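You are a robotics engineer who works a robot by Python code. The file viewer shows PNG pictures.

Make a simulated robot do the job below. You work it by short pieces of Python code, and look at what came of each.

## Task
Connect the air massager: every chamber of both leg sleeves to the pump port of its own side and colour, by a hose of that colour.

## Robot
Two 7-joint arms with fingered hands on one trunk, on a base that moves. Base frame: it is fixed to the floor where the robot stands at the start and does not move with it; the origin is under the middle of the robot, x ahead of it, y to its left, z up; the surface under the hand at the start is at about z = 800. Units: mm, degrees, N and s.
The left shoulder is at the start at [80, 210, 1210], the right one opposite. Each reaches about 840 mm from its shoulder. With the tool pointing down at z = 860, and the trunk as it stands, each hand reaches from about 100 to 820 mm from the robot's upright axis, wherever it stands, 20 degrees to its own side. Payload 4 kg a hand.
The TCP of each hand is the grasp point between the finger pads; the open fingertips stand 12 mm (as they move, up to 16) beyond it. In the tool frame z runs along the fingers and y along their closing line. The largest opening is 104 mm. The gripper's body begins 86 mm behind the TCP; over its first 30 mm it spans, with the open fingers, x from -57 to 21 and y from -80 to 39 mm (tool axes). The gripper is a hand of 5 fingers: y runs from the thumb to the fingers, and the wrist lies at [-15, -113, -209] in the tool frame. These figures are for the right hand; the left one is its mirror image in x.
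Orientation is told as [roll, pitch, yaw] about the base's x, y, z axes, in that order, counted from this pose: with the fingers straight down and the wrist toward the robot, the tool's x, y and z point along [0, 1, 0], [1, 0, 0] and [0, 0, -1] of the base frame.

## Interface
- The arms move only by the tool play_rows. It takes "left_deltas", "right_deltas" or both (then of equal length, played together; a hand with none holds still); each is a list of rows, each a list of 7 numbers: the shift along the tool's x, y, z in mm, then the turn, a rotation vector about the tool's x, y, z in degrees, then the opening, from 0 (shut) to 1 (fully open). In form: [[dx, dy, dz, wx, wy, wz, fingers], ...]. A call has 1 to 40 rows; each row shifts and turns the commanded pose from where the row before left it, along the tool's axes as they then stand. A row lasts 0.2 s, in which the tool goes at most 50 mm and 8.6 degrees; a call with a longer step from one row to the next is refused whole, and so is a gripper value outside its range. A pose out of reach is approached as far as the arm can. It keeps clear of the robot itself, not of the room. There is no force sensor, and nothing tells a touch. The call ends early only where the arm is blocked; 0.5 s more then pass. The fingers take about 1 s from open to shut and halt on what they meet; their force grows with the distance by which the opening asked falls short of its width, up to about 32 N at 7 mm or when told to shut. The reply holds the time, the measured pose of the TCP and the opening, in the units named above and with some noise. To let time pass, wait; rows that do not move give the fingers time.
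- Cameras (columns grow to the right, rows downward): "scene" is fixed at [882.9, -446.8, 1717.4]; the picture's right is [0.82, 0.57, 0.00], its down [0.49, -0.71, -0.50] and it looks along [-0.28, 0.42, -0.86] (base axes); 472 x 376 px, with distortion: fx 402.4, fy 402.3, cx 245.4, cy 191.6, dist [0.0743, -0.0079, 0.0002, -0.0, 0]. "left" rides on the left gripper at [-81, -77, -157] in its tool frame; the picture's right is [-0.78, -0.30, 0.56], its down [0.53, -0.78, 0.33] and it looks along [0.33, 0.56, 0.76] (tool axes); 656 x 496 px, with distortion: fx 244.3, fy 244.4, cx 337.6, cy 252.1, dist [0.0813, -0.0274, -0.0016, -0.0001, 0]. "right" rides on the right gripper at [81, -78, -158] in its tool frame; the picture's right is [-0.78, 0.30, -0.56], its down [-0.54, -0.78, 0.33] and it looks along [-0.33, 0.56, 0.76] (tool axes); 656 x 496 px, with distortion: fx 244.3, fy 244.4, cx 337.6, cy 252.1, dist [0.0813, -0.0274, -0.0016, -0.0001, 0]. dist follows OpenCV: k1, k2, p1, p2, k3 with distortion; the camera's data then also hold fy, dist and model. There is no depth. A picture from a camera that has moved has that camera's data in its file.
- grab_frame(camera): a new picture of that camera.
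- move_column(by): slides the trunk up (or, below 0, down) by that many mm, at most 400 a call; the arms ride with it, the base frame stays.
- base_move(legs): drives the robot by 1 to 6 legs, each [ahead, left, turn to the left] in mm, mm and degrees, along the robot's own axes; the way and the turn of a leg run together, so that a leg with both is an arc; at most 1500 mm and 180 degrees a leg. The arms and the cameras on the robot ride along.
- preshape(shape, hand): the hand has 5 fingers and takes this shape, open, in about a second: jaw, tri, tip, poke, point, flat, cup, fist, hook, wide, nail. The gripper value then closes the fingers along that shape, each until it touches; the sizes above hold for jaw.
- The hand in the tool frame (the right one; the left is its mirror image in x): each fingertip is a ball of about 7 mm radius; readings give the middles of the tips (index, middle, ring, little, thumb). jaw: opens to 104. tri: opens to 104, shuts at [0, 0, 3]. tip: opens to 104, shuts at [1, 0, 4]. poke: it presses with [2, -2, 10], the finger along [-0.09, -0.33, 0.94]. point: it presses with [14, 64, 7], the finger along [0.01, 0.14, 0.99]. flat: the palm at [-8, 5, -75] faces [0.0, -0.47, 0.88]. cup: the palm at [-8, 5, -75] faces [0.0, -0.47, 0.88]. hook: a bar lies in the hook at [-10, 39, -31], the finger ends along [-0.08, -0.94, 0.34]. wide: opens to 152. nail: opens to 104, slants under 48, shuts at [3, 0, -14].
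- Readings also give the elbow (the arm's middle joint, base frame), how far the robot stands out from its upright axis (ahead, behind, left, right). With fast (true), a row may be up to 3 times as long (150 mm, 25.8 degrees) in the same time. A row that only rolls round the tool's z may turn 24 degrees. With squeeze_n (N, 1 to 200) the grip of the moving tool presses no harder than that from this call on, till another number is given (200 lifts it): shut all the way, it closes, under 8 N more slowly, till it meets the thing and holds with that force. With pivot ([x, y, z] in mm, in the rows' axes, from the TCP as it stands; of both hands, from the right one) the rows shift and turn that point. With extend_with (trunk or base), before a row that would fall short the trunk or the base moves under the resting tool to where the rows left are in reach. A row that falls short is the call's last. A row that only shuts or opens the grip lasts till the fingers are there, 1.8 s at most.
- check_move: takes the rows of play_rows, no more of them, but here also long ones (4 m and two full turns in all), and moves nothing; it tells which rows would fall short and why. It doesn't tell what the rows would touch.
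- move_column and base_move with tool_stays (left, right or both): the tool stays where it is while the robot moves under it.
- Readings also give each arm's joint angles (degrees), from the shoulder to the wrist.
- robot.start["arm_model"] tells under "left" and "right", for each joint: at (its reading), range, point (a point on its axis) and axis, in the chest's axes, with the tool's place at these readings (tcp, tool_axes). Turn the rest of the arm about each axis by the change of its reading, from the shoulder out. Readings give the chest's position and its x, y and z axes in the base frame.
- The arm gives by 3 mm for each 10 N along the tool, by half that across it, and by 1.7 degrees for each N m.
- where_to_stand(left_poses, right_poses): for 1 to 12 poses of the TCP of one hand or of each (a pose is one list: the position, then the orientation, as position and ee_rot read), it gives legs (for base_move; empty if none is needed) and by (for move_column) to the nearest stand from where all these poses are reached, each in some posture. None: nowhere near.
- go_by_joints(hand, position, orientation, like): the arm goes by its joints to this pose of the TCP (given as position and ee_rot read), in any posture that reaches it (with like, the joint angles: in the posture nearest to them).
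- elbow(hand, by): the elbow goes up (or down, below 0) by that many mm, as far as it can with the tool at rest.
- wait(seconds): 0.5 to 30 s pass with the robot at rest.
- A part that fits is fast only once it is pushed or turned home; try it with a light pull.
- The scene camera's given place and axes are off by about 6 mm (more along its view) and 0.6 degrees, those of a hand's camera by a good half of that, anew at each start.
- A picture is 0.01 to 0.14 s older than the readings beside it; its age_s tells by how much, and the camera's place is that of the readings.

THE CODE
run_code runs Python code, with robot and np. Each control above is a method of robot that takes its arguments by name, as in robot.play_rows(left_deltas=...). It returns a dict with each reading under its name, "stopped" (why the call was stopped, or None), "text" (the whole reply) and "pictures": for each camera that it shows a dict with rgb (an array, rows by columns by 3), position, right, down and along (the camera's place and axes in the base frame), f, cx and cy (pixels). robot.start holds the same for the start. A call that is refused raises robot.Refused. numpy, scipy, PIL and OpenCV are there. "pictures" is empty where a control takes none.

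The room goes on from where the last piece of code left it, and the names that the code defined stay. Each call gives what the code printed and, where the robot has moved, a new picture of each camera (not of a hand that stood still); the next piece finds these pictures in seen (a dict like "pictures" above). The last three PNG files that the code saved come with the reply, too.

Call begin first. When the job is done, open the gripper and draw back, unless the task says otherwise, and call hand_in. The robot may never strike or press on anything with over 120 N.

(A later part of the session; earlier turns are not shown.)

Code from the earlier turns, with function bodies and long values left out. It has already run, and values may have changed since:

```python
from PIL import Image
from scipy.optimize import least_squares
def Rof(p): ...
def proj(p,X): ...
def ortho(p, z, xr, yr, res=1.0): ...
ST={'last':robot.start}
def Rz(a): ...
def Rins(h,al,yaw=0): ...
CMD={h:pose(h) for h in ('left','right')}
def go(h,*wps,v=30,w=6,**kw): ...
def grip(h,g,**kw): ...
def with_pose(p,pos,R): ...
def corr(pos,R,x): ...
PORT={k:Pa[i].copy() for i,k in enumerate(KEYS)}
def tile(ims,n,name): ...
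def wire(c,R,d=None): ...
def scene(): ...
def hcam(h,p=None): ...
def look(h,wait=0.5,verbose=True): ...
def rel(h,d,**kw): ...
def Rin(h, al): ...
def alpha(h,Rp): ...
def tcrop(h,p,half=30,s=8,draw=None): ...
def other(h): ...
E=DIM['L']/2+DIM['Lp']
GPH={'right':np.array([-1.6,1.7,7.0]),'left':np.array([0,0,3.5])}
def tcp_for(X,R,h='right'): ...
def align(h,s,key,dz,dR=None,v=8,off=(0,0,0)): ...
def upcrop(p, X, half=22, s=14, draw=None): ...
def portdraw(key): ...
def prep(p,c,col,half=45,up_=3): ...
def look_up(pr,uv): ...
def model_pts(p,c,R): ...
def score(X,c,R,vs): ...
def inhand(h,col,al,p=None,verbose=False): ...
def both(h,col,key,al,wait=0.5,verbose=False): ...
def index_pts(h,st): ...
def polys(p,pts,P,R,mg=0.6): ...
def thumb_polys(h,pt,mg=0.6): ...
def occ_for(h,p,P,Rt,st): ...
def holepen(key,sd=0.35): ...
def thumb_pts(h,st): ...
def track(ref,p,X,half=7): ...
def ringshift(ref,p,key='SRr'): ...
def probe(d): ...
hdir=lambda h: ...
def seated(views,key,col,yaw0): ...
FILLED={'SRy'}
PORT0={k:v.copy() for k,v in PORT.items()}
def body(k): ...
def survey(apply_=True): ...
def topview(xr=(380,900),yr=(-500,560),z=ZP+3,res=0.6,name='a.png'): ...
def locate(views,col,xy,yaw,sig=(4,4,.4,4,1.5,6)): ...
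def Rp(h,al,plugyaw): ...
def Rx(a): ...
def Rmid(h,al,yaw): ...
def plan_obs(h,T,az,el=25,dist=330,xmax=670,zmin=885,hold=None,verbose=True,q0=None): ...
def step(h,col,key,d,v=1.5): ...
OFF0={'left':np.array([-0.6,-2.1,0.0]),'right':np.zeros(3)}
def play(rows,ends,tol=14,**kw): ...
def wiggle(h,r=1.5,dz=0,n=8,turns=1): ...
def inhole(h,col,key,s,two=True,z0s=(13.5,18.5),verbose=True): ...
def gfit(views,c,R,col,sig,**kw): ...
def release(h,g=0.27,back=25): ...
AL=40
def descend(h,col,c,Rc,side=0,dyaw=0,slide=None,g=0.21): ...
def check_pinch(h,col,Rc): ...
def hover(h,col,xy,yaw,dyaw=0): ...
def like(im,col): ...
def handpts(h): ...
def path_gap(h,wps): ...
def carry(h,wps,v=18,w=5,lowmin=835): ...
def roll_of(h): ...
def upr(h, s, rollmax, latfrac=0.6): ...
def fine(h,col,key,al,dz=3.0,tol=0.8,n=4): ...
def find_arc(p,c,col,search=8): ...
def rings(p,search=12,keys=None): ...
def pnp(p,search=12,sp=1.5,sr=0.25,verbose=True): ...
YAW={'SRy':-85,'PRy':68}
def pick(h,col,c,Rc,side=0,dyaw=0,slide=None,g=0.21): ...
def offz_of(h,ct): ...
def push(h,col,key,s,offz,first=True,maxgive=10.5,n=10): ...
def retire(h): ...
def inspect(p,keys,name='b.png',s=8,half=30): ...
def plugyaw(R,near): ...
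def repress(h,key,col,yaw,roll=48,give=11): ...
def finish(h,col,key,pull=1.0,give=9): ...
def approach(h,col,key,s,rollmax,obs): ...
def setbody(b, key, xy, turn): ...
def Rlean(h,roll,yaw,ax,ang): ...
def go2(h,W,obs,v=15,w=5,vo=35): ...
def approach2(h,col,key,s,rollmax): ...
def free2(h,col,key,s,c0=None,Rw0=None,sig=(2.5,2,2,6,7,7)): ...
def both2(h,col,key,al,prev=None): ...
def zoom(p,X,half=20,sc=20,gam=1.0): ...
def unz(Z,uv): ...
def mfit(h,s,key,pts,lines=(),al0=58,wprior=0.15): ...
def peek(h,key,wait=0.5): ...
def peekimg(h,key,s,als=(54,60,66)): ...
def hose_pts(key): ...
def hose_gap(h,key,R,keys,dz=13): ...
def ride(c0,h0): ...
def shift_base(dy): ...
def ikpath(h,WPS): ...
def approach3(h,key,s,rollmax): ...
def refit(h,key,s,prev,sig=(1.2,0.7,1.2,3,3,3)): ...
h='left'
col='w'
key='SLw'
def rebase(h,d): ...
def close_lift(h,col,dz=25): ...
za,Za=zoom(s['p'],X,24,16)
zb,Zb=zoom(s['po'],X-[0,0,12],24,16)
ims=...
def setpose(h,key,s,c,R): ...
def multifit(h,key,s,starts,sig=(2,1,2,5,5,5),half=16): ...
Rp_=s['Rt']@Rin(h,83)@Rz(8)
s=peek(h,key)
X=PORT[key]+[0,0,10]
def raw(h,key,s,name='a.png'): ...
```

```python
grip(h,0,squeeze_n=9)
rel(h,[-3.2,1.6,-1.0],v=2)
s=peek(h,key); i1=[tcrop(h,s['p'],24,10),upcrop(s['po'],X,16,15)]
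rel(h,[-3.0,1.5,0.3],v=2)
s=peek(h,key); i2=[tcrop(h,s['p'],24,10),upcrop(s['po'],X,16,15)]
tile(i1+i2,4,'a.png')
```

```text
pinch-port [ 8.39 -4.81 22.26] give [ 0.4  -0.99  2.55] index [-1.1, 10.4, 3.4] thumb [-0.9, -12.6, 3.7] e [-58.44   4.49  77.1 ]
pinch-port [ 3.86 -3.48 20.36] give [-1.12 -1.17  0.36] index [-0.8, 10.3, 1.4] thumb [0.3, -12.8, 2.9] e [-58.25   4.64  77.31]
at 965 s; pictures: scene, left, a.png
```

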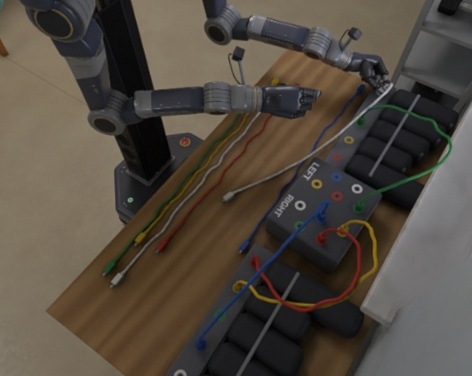

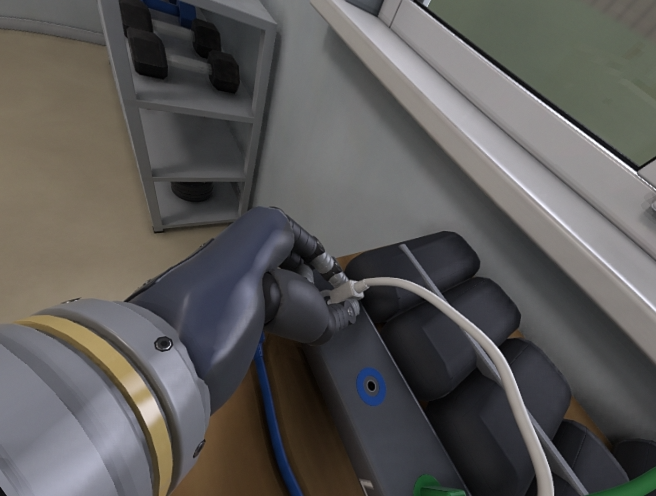

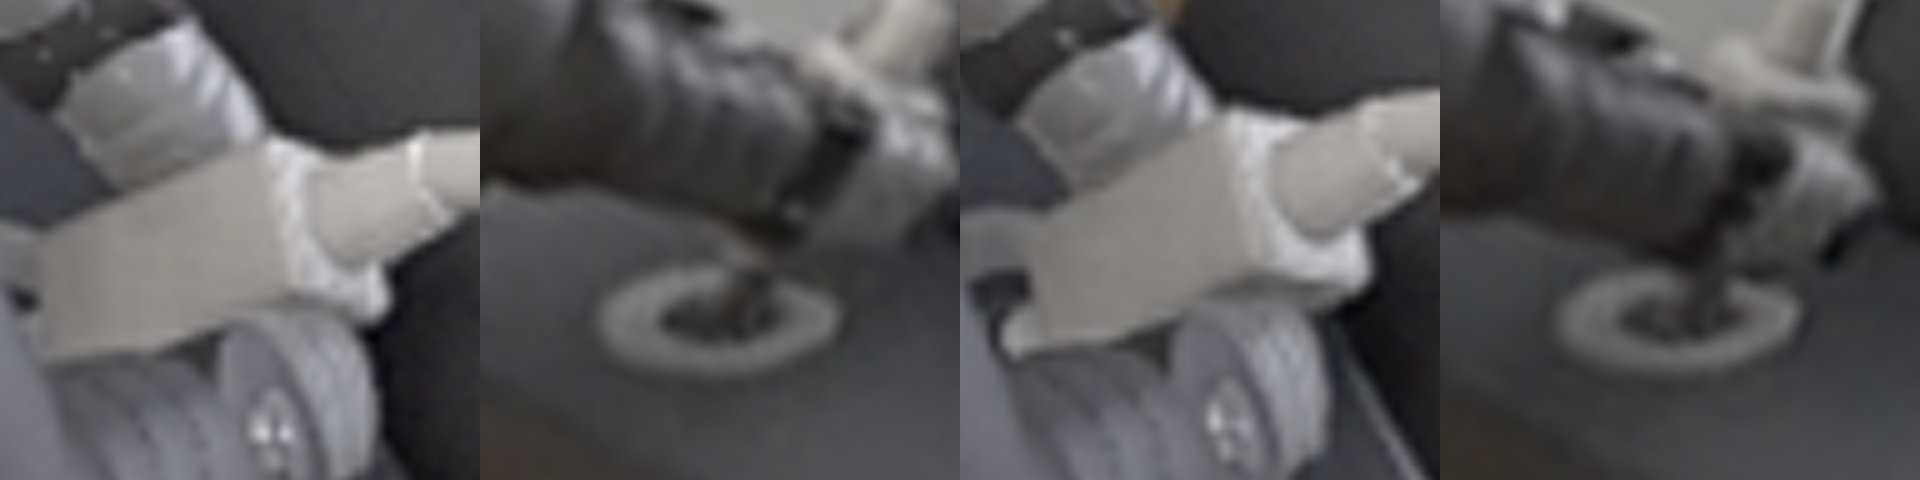

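```python
rel(h,[-4.0,2.8,0.2],v=2)
s=peek(h,key); s['cw']=s['P']+s['Rt']@GPH[h]; s=inhole(h,col,key,s); print(s['hR'][:,0])
tile(s['himgs']+[tcrop(h,s['p'],24,10)],4,'a.png')
```

```text
pinch-port [ 0.83 -0.8  20.18] give [-0.14 -1.29 -0.02] index [-0.7, 8.5, 2.7] thumb [-0.2, -9.4, 2.5] e [-58.21   4.57  77.22]
in hole: gap 9.6 centre [ 2.91 -0.88] in hand [-2.09  0.84  5.43] cands [(0.295, 9.6), (0.209, 0.7)]
[-0.12  0.03 -0.99]
at 967 s; pictures: scene, left, a.png
```

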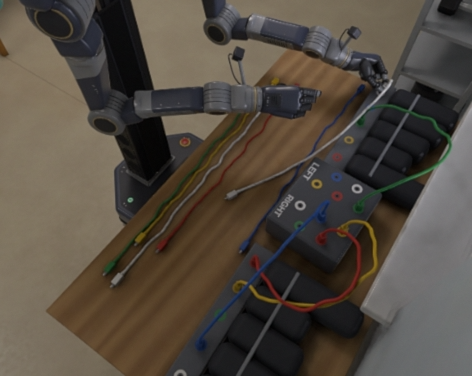

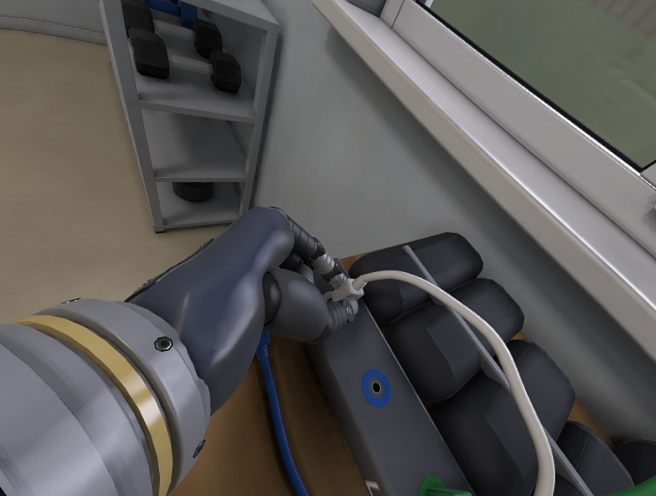

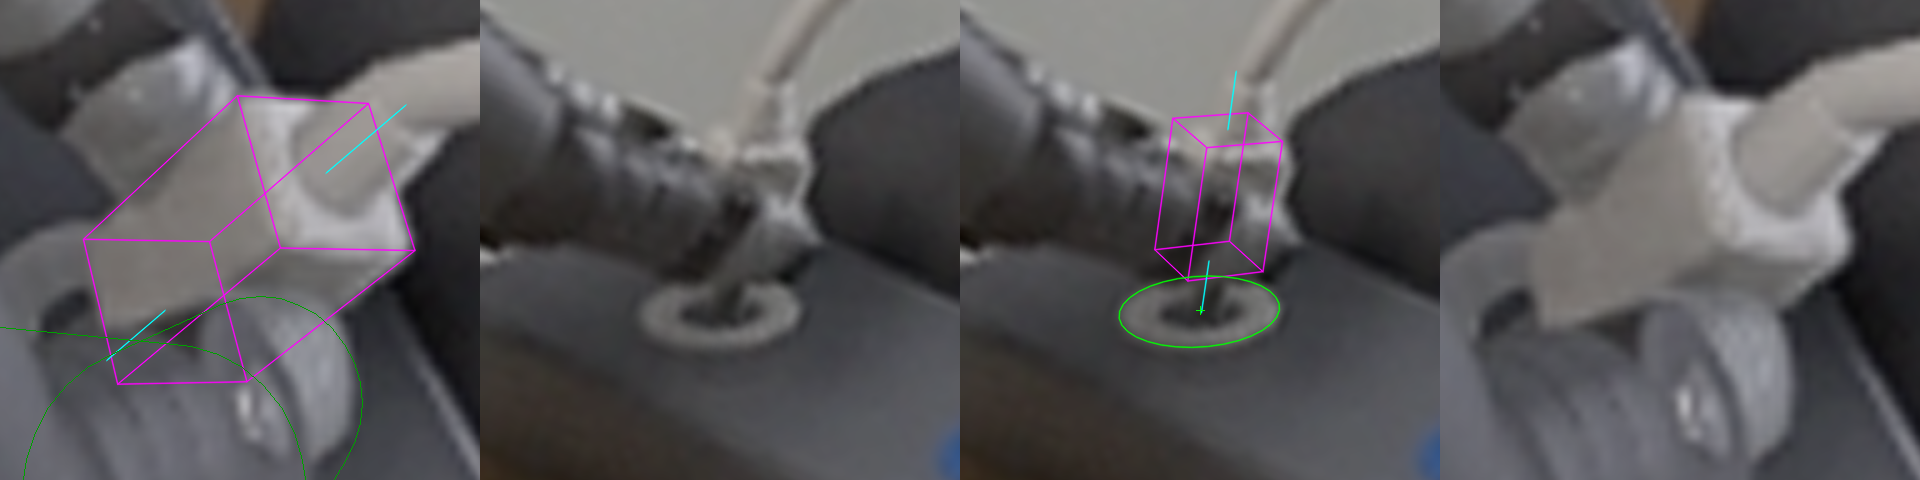

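```python
grip(h,0,squeeze_n=200)
s=step(h,col,key,[-2.0,0.8,-1.5],v=2); f=ST['last'][h+'_fingertips']; print(f[0],f[4],ST['last'][h+'_width'],s['hR'][:,0]); i1=s['himgs']
s=step(h,col,key,[-0.7*(s['hc']-PORT[key])[0],-0.7*(s['hc']-PORT[key])[1],-2.5],v=2); f=ST['last'][h+'_fingertips']; print(f[0],f[4],ST['last'][h+'_width'],s['hR'][:,0])
tile(i1+s['himgs'],3,'a.png')
```

```text
in hole: gap 9.0 centre [2.06 1.22] in hand [-4.17  2.66  5.52] cands [(0.282, 9.0), (0.216, 0.4)]
   pinch-port [-1.58 -0.36 18.01] give [-0.56 -1.64 -0.69]
[-1.9, 10.0, 3.2] [0.7, -7.9, 2.2] 7.6 [-0.09 -0.06 -0.99]
in hole: gap 9.5 centre [1.89 1.57] in hand [-4.68  2.69  5.  ] cands [(0.254, 9.5), (0.218, 0.2)]
   pinch-port [-1.59 -0.13 17.79] give [ 0.86 -0.57  1.58]
[-0.4, 9.5, 3.4] [-1.9, -9.0, 2.8] 7.6 [-0.08 -0.07 -0.99]
at 972 s; pictures: scene, a.png
```

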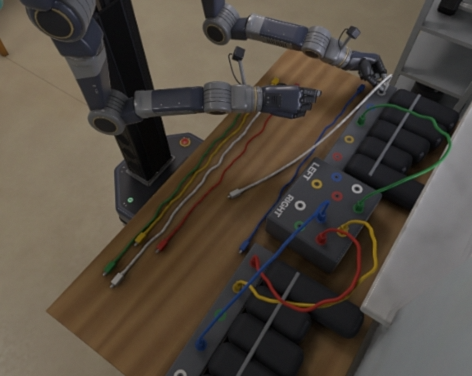

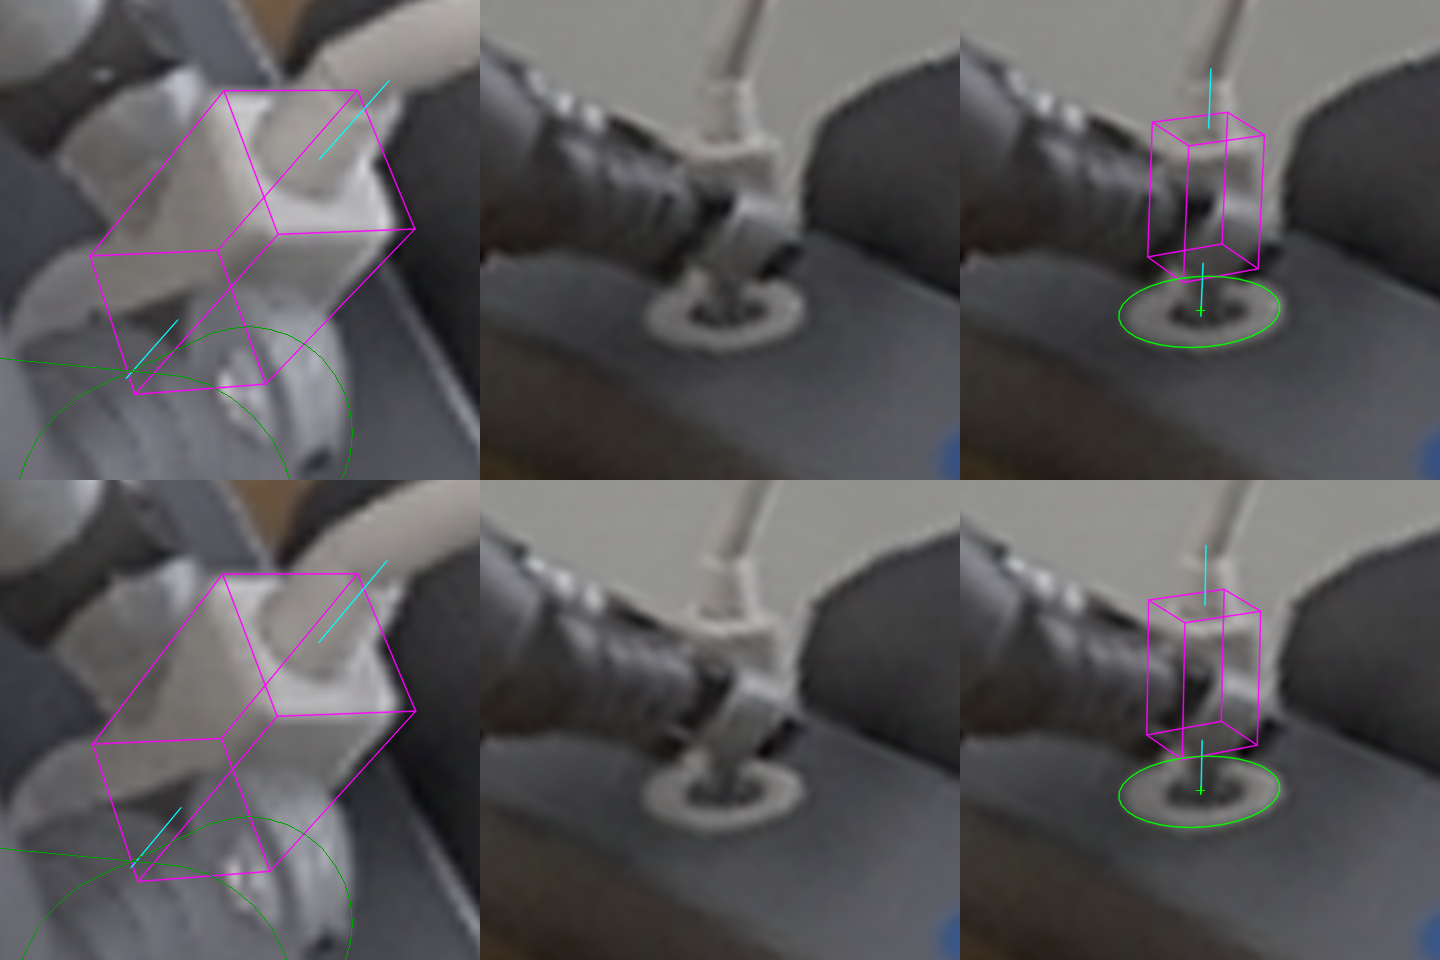

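```python
ims=[]
for d in ([-0.4,-0.4,-3.5],[0,0,-3],[0,0,-2.5]):
    s=step(h,col,key,d,v=2); f=ST['last'][h+'_fingertips']; print(f[0],f[4],ST['last'][h+'_width']); ims.append(s['himgs'])
    if s['push']>9.5: break
tile(ims[0]+ims[-1],3,'a.png')
```

```text
in hole: gap 9.1 centre [2.08 2.05] in hand [-4.82  3.23  6.4 ] cands [(0.275, 9.1), (0.217, -1.1)]
   pinch-port [-2.72  0.14 18.03] give [0.12 0.08 5.3 ]
[-2.4, 9.6, 3.1] [-3.0, -7.8, 1.7] 7.7
in hole: gap 9.1 centre [2.1  2.12] in hand [-5.73  2.91  5.12] cands [(0.274, 9.1), (0.239, -4.6)]
   pinch-port [-2.04  0.29 16.56] give [0.79 0.24 6.83]
[-2.4, 9.6, 3.1] [-3.3, -8.6, 1.9] 7.7
in hole: gap 8.4 centre [2.63 2.5 ] in hand [-5.69  3.39  5.75] cands [(0.287, 8.4), (0.227, -4.2)]
   pinch-port [-2.1   0.33 16.31] give [0.73 0.29 9.06]
[-0.9, 10.0, 3.1] [-3.3, -8.6, 1.9] 7.7
at 976 s; pictures: scene, a.png
```

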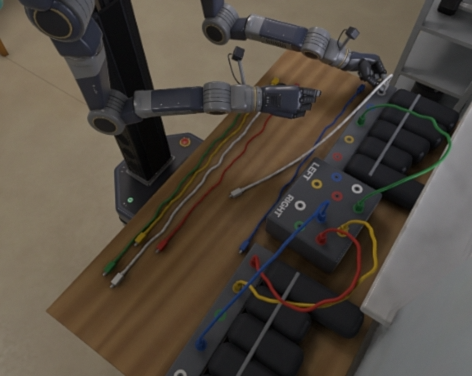

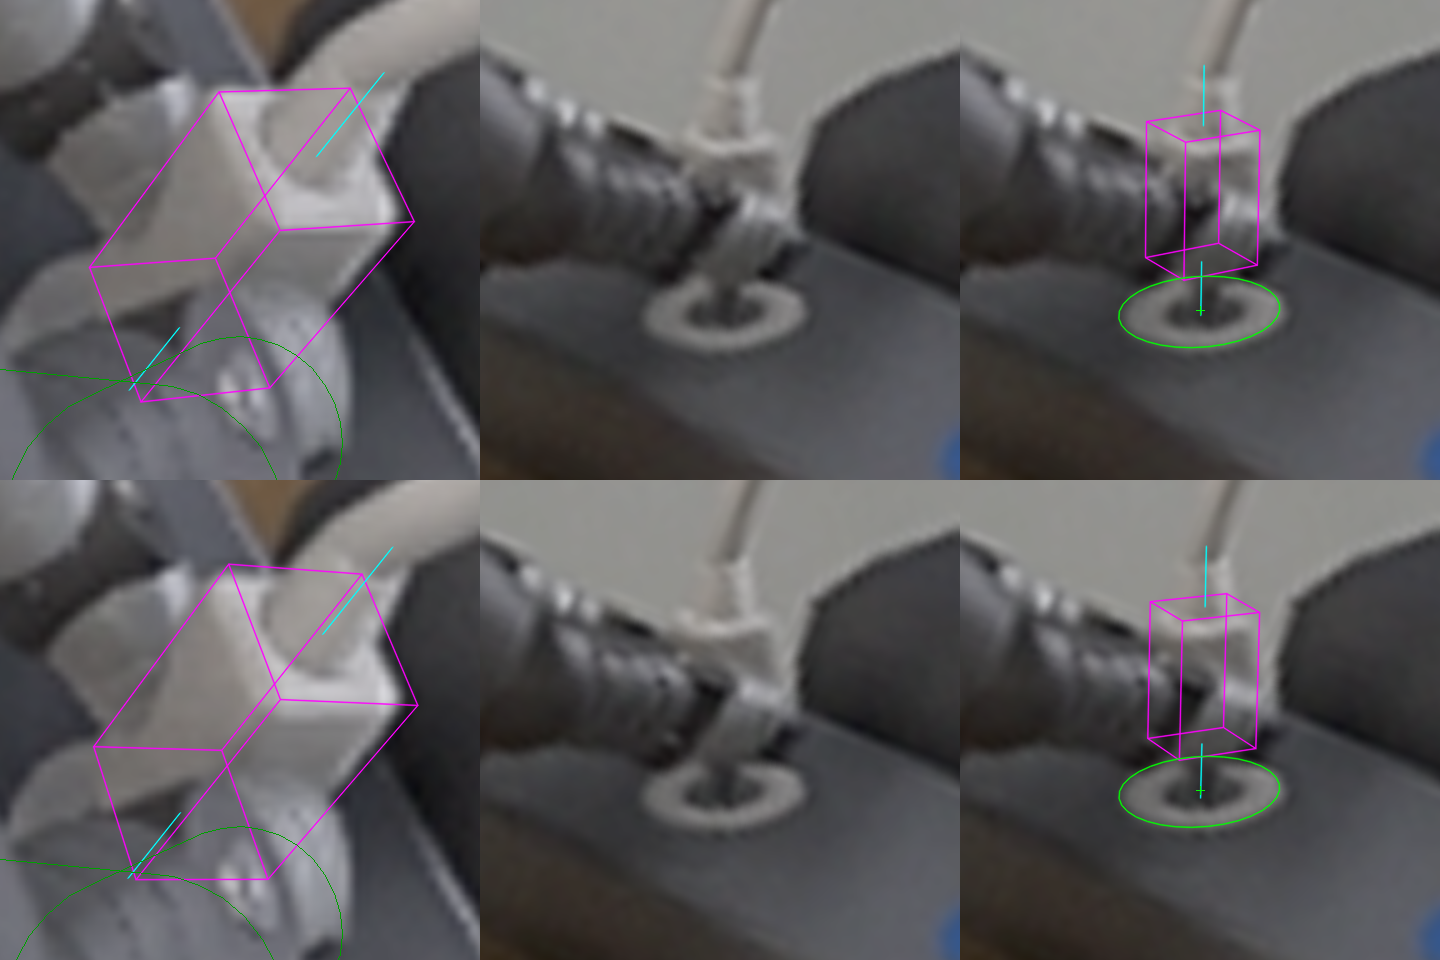

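```python
ims=[]
for d in ([-1.5,-1.8,0],[-1.0,-1.2,-0.5]):
    s=step(h,col,key,d,v=2); f=ST['last'][h+'_fingertips']; print(f[0],f[4],ST['last'][h+'_width']); ims.append(s['himgs'])
    if (s['cw']-PORT[key])[2]<13.5: break
tile(ims[0]+ims[-1],3,'a.png')
```

```text
in hole: gap 6.8 centre [-0.25  1.06] in hand [-4.66  3.31  5.05] cands [(0.254, 6.8), (0.253, 5.3)]
   pinch-port [-3.85 -1.25 15.14] give [0.47 0.52 7.89]
[-0.9, 10.0, 3.1] [-1.4, -7.6, 2.3] 7.7
in hole: gap 1.9 centre [-0.24 -1.07] in hand [-2.21  3.96  6.81] cands [(0.261, 1.9), (0.252, 0.5)]
   pinch-port [-4.18 -3.72 13.3 ] give [ 1.16 -0.75  6.57]
[-2.3, 10.3, 2.2] [1.7, -7.6, 0.5] 7.7
at 979 s; pictures: scene, left, a.png
```

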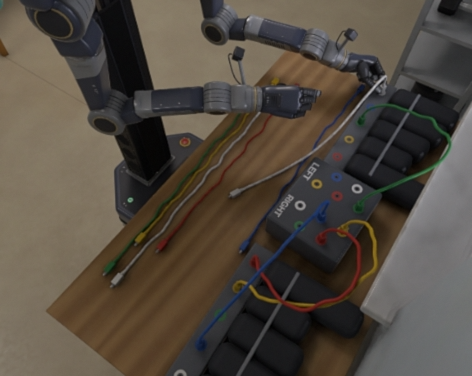

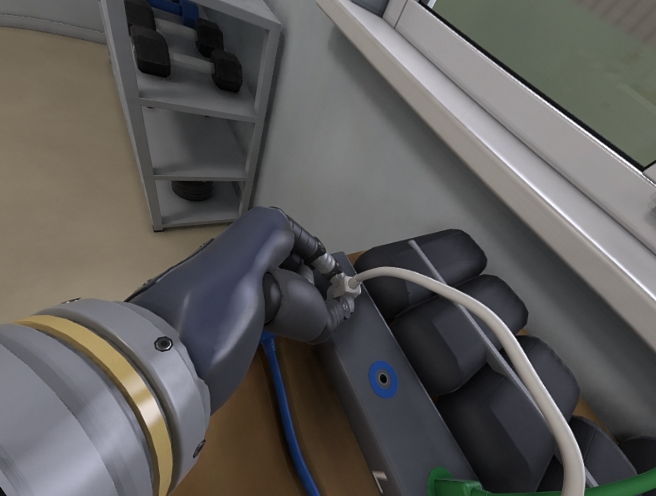

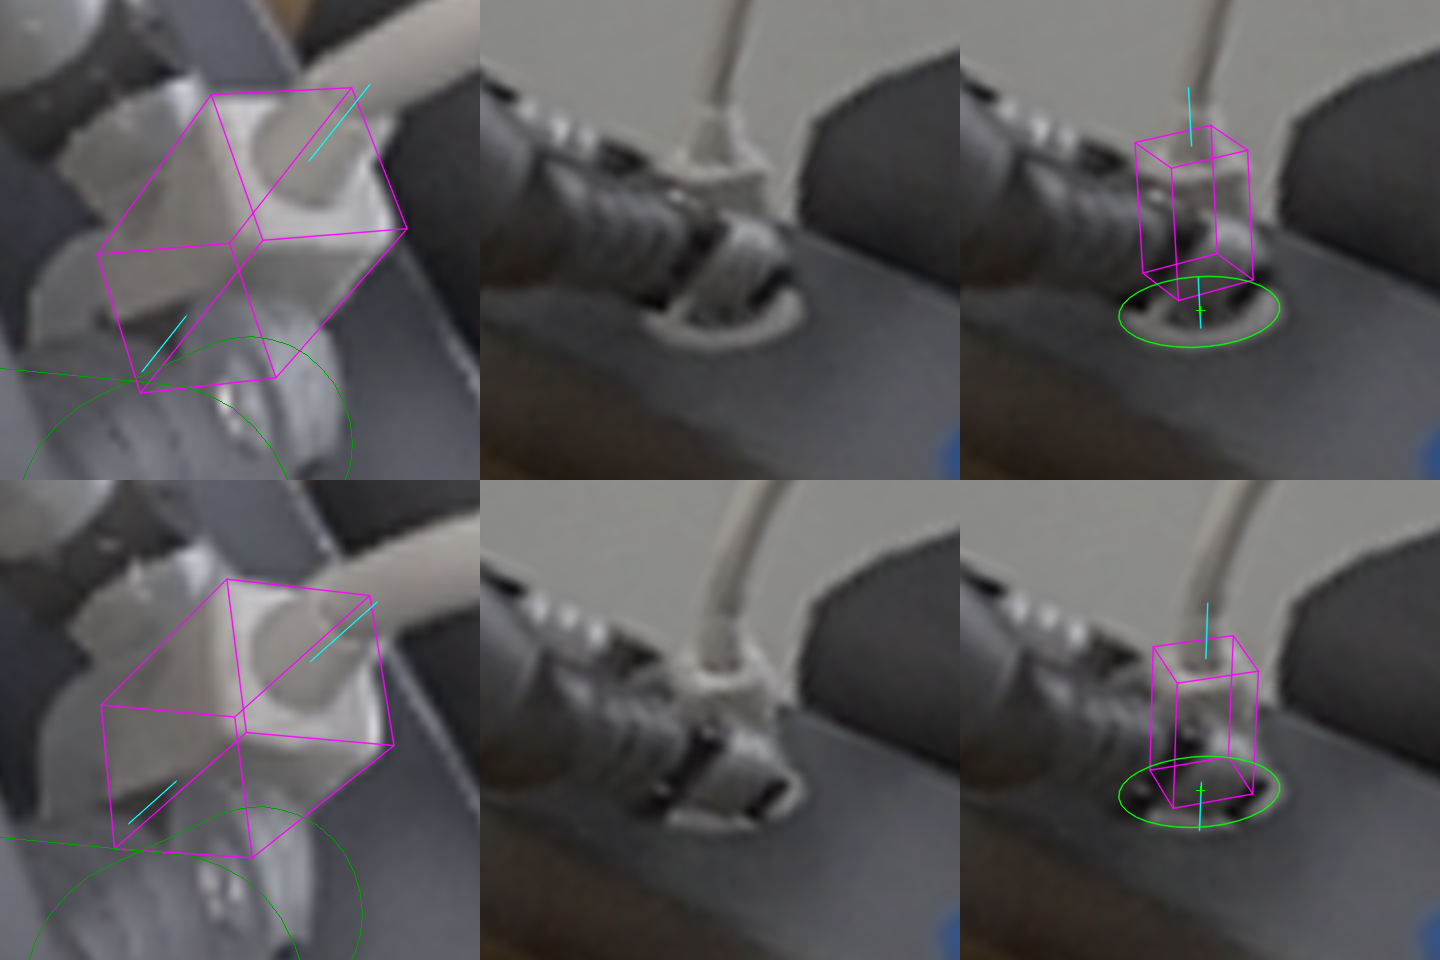

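```python
s=step(h,col,key,[0.8,1.8,-2.0],v=2); f=ST['last'][h+'_fingertips']; print(f[0],f[4],ST['last'][h+'_width']); i1=s['himgs']
rel(h,[0,0,s['push']-2],v=3); yw=np.degrees(np.arctan2(s['Rt'][1,1],s['Rt'][0,1])); YAW[key]=yw
release(h); FILLED.add(key)
p=look(h); po=look(other(h),wait=0); c_,R_=seated([p,po],key,col,[yw-20,yw,yw+20]); X=PORT[key]+[0,0,14]
tile(i1,3,'a.png'); tile([upcrop(q,X,24,10,d) for q in (p,po) for d in (None,wire(c_,R_)+portdraw(key))],4,'b.png')
```

```text
in hole: gap 0.2 centre [ 1.11 -0.21] in hand [-2.64  3.96  7.97] cands [(0.282, 0.2), (0.273, 1.7)]
   pinch-port [-4.02 -2.56 11.88] give [ 0.52 -1.38  7.14]
[-2.3, 10.3, 2.2] [0.4, -8.3, 1.7] 7.6
pnp left SLb SLg~ SLw~ shift [-0.58 -0.84 -0.74] rot [-0.12 -0.11 -0.04] rms 0.06
left true tcp [655.25 520.35 897.22] [-58.22   5.13  77.45] off [-0.92 -1.43 -0.91]
pnp right SLb PRb~ SLw~ shift [ 2.23 -0.84 -1.98] rot [-0.08  0.11 -0.03] rms 0.12
right true tcp [607.7  256.95 966.11] [ 59.25 -26.66  -5.35] off [-1.75 -2.58 -1.27]
SLw gap 2.9 centre [ 0.26 -0.12] axis [-0.01  0.02 -1.  ] score 0.33
at 986 s; pictures: scene, left, a.png, b.png
```

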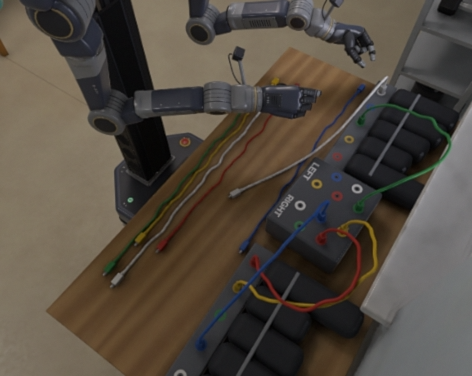

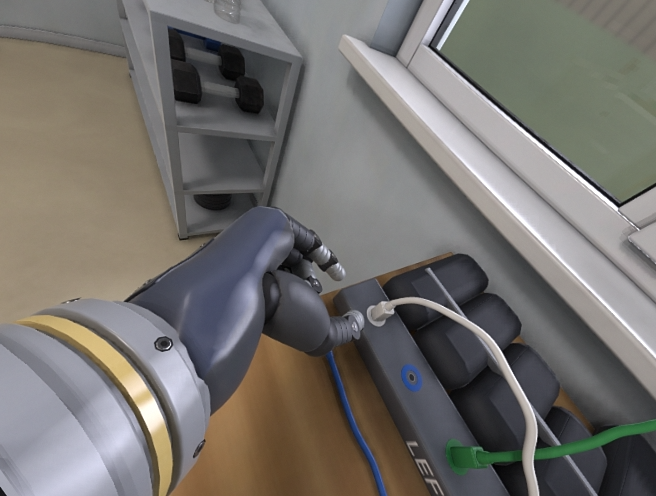

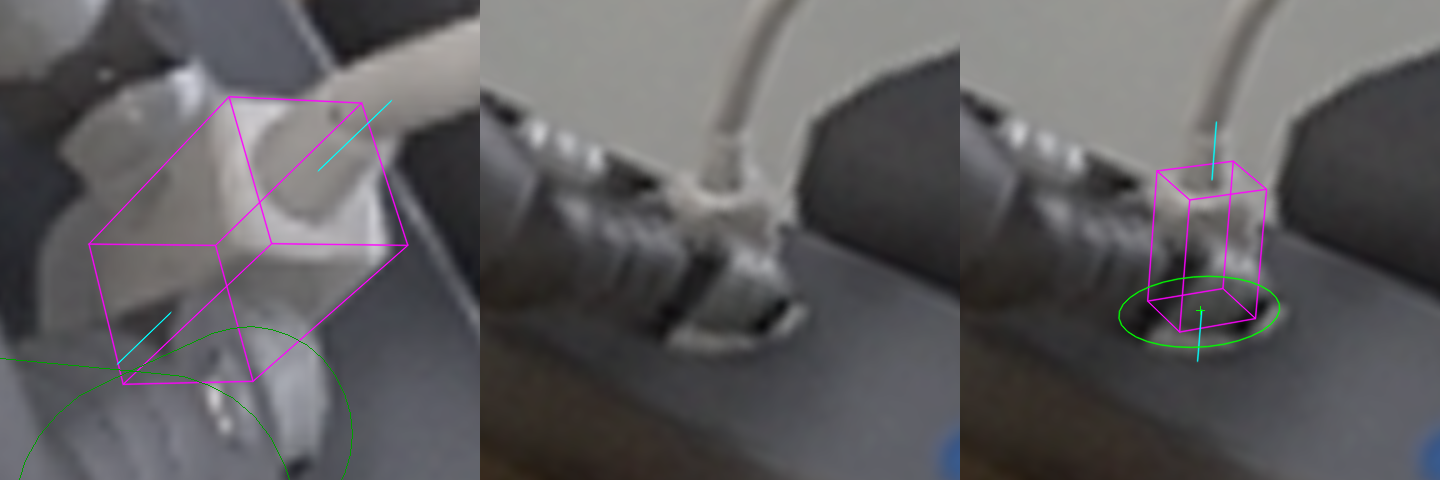

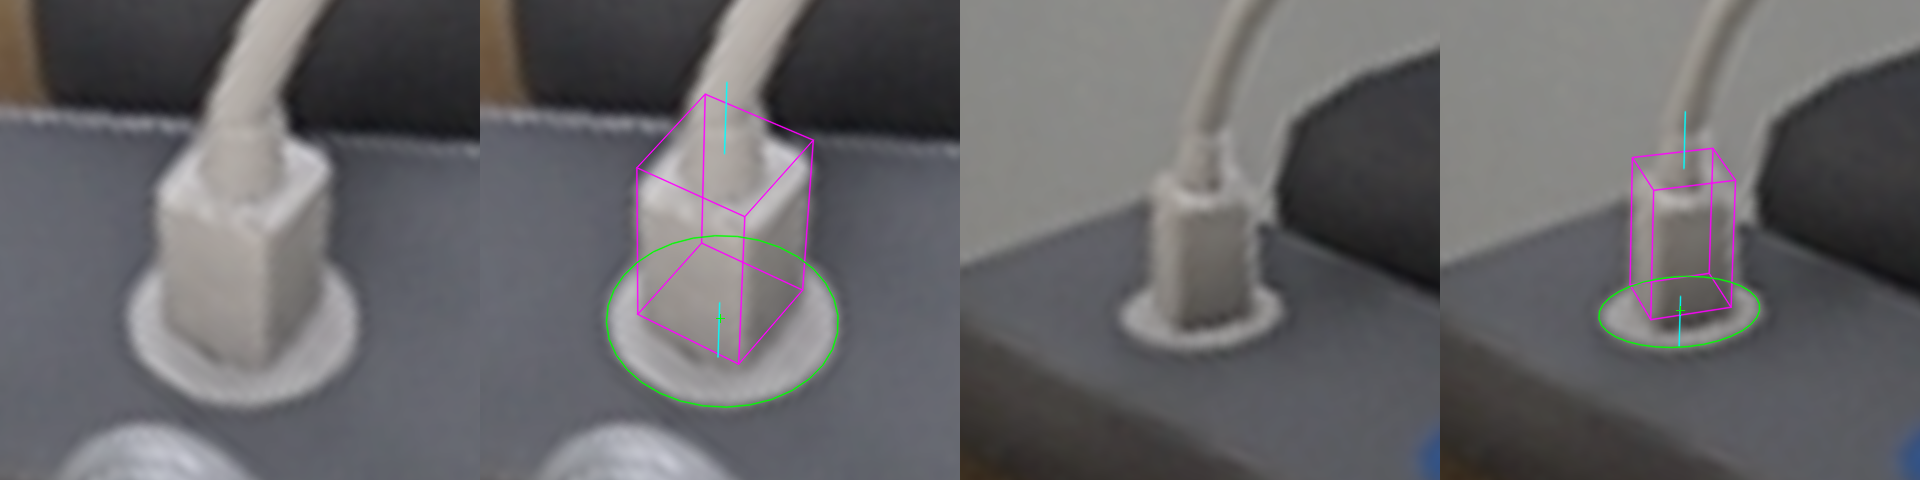

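```python
a=repress(h,key,col,70,roll=48)
p=look(h); po=look(other(h),wait=0); X=PORT[key]+[0,0,14]
def ideal(key,yaw):
    y=Rz(yaw)[:,0]; a=np.array([0,0,-1.]); return PORT[key]+[0,0,12.5],np.stack([a,y,np.cross(a,y)],1)
YAW[key]=70
tile([a]+[upcrop(p,X,24,10,wire(*ideal(key,70))+portdraw(key))]+[upcrop(po,X,16,15,d) for d in (None,wire(*ideal(key,70))+portdraw(key))],4,'b.png')
```

```text
pnp left SLb SLg~ SLw~ shift [-0.48 -0.92 -0.76] rot [-0.15 -0.07 -0.07] rms 0.05
left true tcp [663.29 526.85 890.62] [-48.1    0.26  70.28] off [-0.15 -1.99 -0.83]
SLw gap 3.3 centre [-0.3  -0.31] axis [ 0.03  0.04 -1.  ] score 0.43
plug yaw 68.43064293945567
pinch off [ 0.1  -0.16  0.15]
pinch-port [-0.14 -0.28 17.38] give [-0.24 -0.11  1.23]
pinch-port [ 0.97 -0.22 14.79] give [ 0.85 -0.04  2.62]
pinch-port [ 0.29  0.07 16.18] give [0.16 0.24 8.  ]
pinch-port [ 0.57  0.08 15.28] give [ 0.42  0.26 10.08]
pnp left SLb SLg~ SLw~ shift [-0.9  -0.7  -1.45] rot [-0.17 -0.22 -0.11] rms 0.1
left true tcp [663.43 530.44 901.64] [-48.19   0.16  68.46] off [-1.59 -1.95 -1.14]
pnp right SLb PLr~ PRb~ SLw~ shift [ 1.29 -2.42 -2.21] rot [-0.23 -0.02  0.04] rms 0.23
right true tcp [607.89 256.15 966.55] [ 59.31 -26.51  -5.28] off [-1.57 -3.38 -0.84]
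at 1004 s; pictures: scene, left, b.png
```

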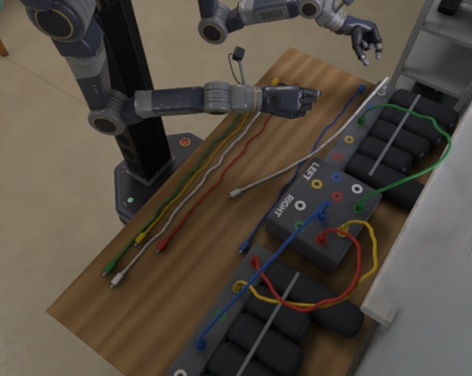

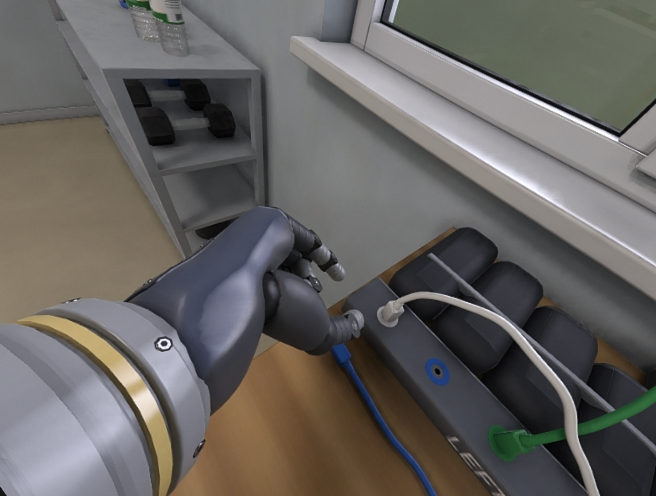

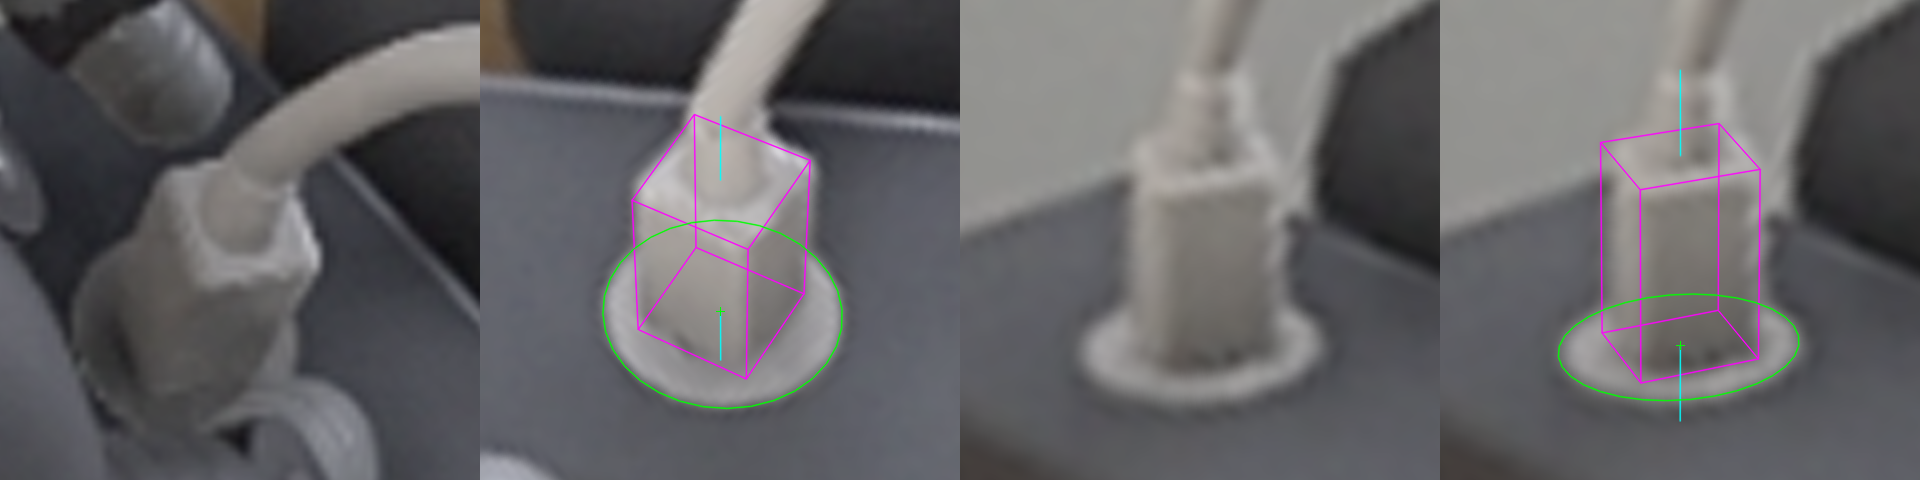

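```python
P_,R_o=CMD['right']
W=[(P_+[-30,-60,50],R_o),([540,-190,1040],Rins('right',30,-5))]; print(path_gap('right',W)); go('right',*W,v=30)
W=[([600,530,1000],Rins('left',40,40)),([540,500,1040],Rins('left',35,10))]; print(path_gap('left',W)); go('left',*W,v=30)
p=survey(); p=topview()
```

```text
(204, 950)
(552, 925)
P PLw(-0.0,-0.0) PLr(-0.1,0.0) PLb(-0.0,-0.1) PLy(-0.1,0.0) PRw(-0.0,0.0)
SL 
SR
at 1011 s; pictures: scene, right, left, a.png
```

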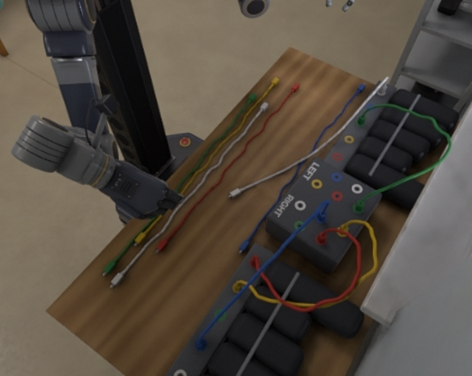

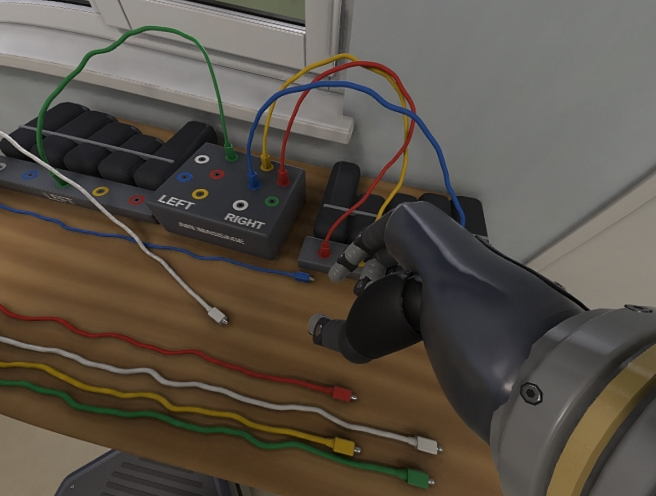

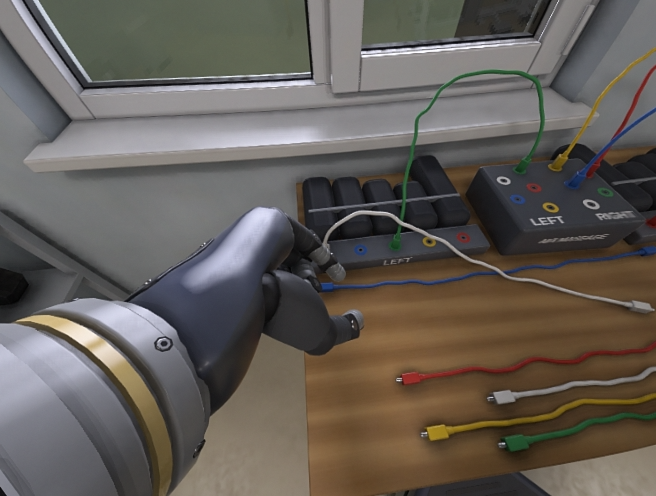

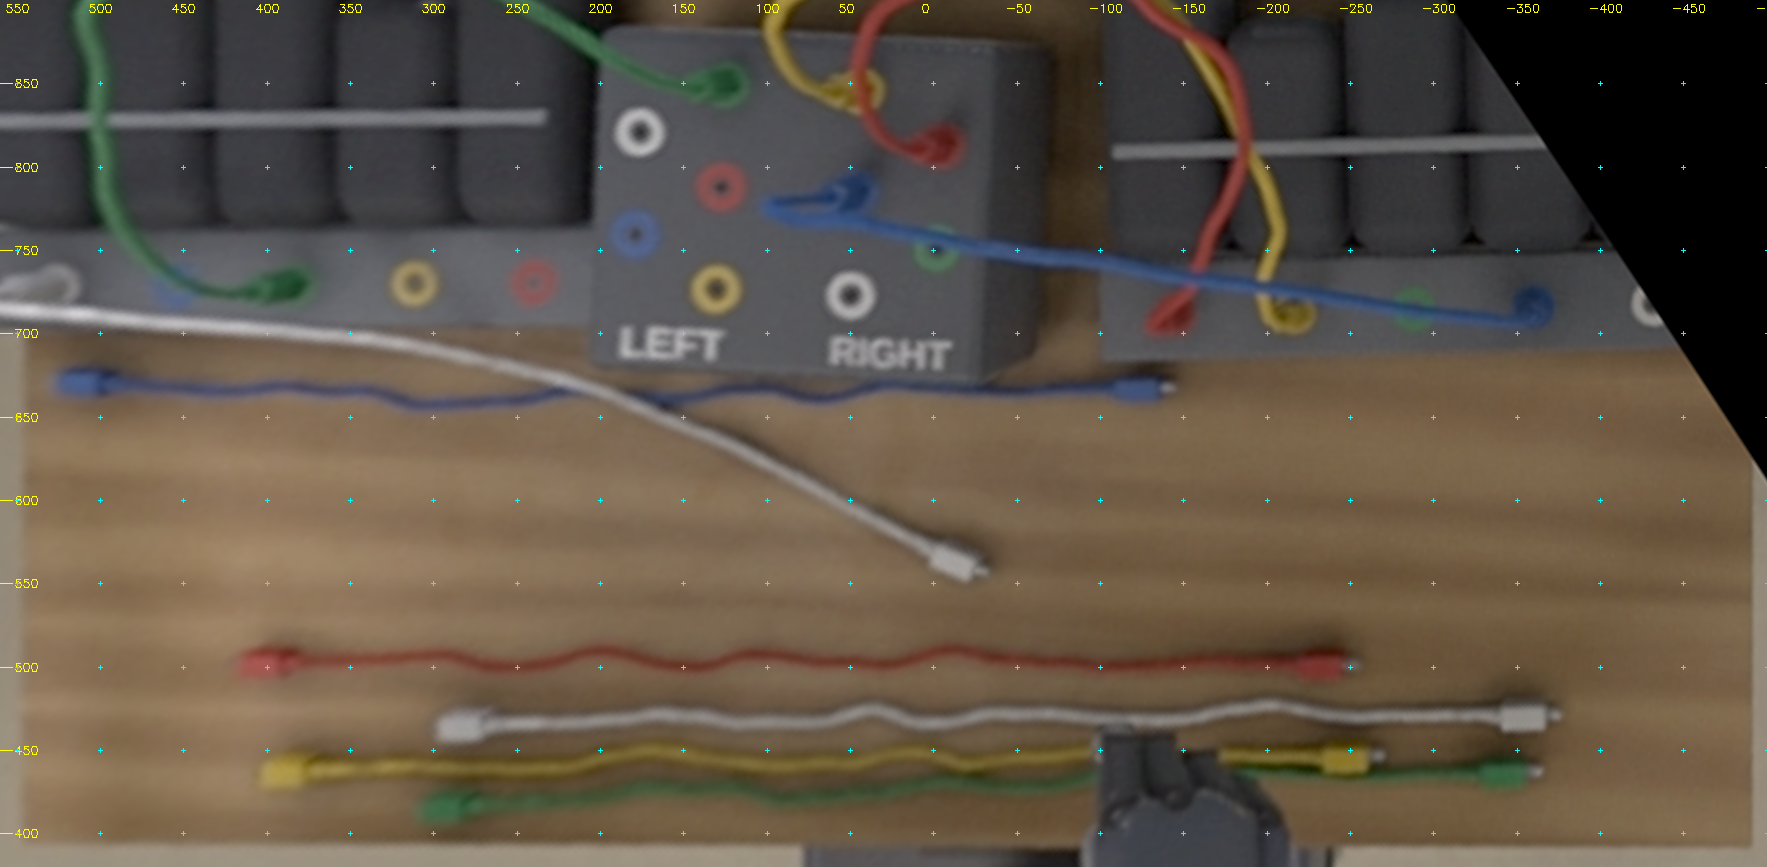

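```python
def backproj(p,uv,z,X0):
    o=least_squares(lambda x:proj(p,np.r_[x,z])-uv,X0[:2]); return o.x
def survey2(hs=('left','right'),apply_=False):
    D={}
    for hh in hs:
        p=hcam(hh); rs=rings(p); pos,R=p['position'],Rof(p); sc=np.array([1.5]*3+[0.25]*3)
        kp=[k for k in rs if k[0]=='P']; ks=[k for k in rs if k[0]=='S']
        if len(kp)<3: print(hh,'few pump rings'); continue
        X=np.array([PORT[k] for k in kp]); uv=np.array([rs[k]['uv'] for k in kp]); sd=np.array([0.3 if rs[k].get('arc') else 0.12 for k in kp])[:,None]
        o=least_squares(lambda x:np.r_[((proj(with_pose(p,*corr(pos,R,x)),X)-uv)/sd).ravel(),x/sc],np.zeros(6),loss='soft_l1',f_scale=2)
        q=with_pose(p,*corr(pos,R,o.x))
        print(hh,kp,' '.join('%s%s(%.1f,%.1f)'%(k,'~' if rs[k].get('arc') else '',*(backproj(q,rs[k]['uv'],PORT[k][2],PORT[k])-PORT[k][:2])) for k in ks))
survey2()
def scring(p,k):
    # ring centre in the scene picture by colour contrast
    xr=(PORT[k][0]-20,PORT[k][0]+20); yr=(PORT[k][1]-20,PORT[k][1]+20); im=ortho(p,PORT[k][2],xr,yr,0.25).astype(float)
    bg=np.median(im.reshape(-1,3),0); w=np.linalg.norm(im-bg,axis=2); w=np.clip(w-0.35*w.max(),0,None); yy,xx=np.mgrid[:im.shape[0],:im.shape[1]]
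    return np.array([xr[1]-0.25*((w*yy).sum()/w.sum()+0.5),yr[1]-0.25*((w*xx).sum()/w.sum()+0.5)])-PORT[k][:2]
ps=scene(); print({k:scring(ps,k).round(1) for k in ('SLr','SLy','PLy','PLr')})
p0=robot.start['pictures']['scene']; p0=dict(ps,rgb=np.array(p0['rgb'])); print({k:scring(p0,k).round(1) for k in ('SLr','SLy','PLy','PLr')})
```

```text
left ['PLw', 'PLb', 'PLy', 'PRg', 'PRw'] SLr(-0.9,2.2) SLb(0.2,2.1) SLg~(-0.2,2.3)
right ['PLw', 'PLr', 'PLb', 'PLy', 'PRg', 'PRw', 'PRr', 'PRb'] SLr(-1.0,1.8) SLy(-0.4,1.7) SLb(0.4,1.7) SRr~(-0.8,-0.2)
{'SLr': array([-0.4,  1.5]), 'SLy': array([-1.9,  2.4]), 'PLy': array([-0.4,  0.4]), 'PLr': array([-0.2, -0.1])}
{'SLr': array([-1.6,  0.5]), 'SLy': array([-0.2, -0.8]), 'PLy': array([-0.2,  0. ]), 'PLr': array([ 0. , -0.4])}
at 1011 s; pictures: none, as the robot has not moved
```

```python
setbody('SL','SLg',PORT0['SLg'][:2]+[-0.1,2.0],-0.3); survey2()
h='right'; col='w'; key='PLw'; yaw=-64
c,Rc=hover(h,col,(563,-14),-115)
Rh=Rins(h,44,yaw); hold=(tcp_for(PORT[key]+[0,0,20],Rh,h),Rh); print(hose_gap(h,key,Rh,['PRb','PLg']))
Po,Ro=plan_obs('left',PORT[key]+[0,0,12],az=138,el=18,dist=360,xmax=650,zmin=930,hold=hold,q0=np.array([17,12,-13,109,22,-70,37.]))
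WPS=[((570,-5,900),Rp(h,AL,-112)),((660,30,1030),Rmid(h,42,yaw)),((775,80,1075),Rlean(h,30,yaw,[1,0,0],-40)),((825,140,1010),Rins(h,28,yaw))]
print(ikpath(h,WPS))
```

```text
left ['PLw', 'PLb', 'PLy', 'PRg', 'PRw'] SLr(-0.1,0.2) SLb(-0.1,0.0) SLg~(-0.2,0.2)
right ['PLw', 'PLr', 'PLb', 'PLy', 'PRg', 'PRw', 'PRr', 'PRb'] SLr(-0.3,-0.2) SLy(-0.0,-0.4) SLb(-0.1,-0.4) SRr~(-0.7,-0.2)
pnp: no rings
right true tcp [558.68 -20.55 878.58] [-49.91   0.18 -24.68] off [-0.16  2.16  0.76]
right [558.8 -21.  877.4] [-49.9   0.  -24.8] w 20.6 q [ -13.4   26.5  -26.8   80.5  -50.1 -115.2   25. ] el [303.8 -29.1 931. ] err [-0.04  1.71 -0.42] [ 0.09 -0.04  0.2 ]
plug [565.21 -14.93 802.35] yaw -112.8 roll 6.2 pitch 0.8 (0.31, 0.0)
{'PRb': 56.3, 'PLg': 27.5}
obs left [625. 309. 943.] [-50. -11.  14.] q [ 23.   5.  -8. 107.  46. -60.  10.] cost 10.7 dist 445 az 145 el 26 gap 103 low 928
(570, -5, 900) [ -51.   31.   25.   79.  -74. -101.   14.] 0.0 13.9
(660, 30, 1030) [ -38.   18.   -1.   82. -105.  -75.   63.] 0.0 39.9
(775, 80, 1075) [-47.  63.  33.  54. -97. -77.  72.] 0.0 37.6
(825, 140, 1010) [-42.  74.  49.  43. -79. -69.  86.] 0.0 40.7
True
at 1016 s; pictures: scene, right, a.png
```

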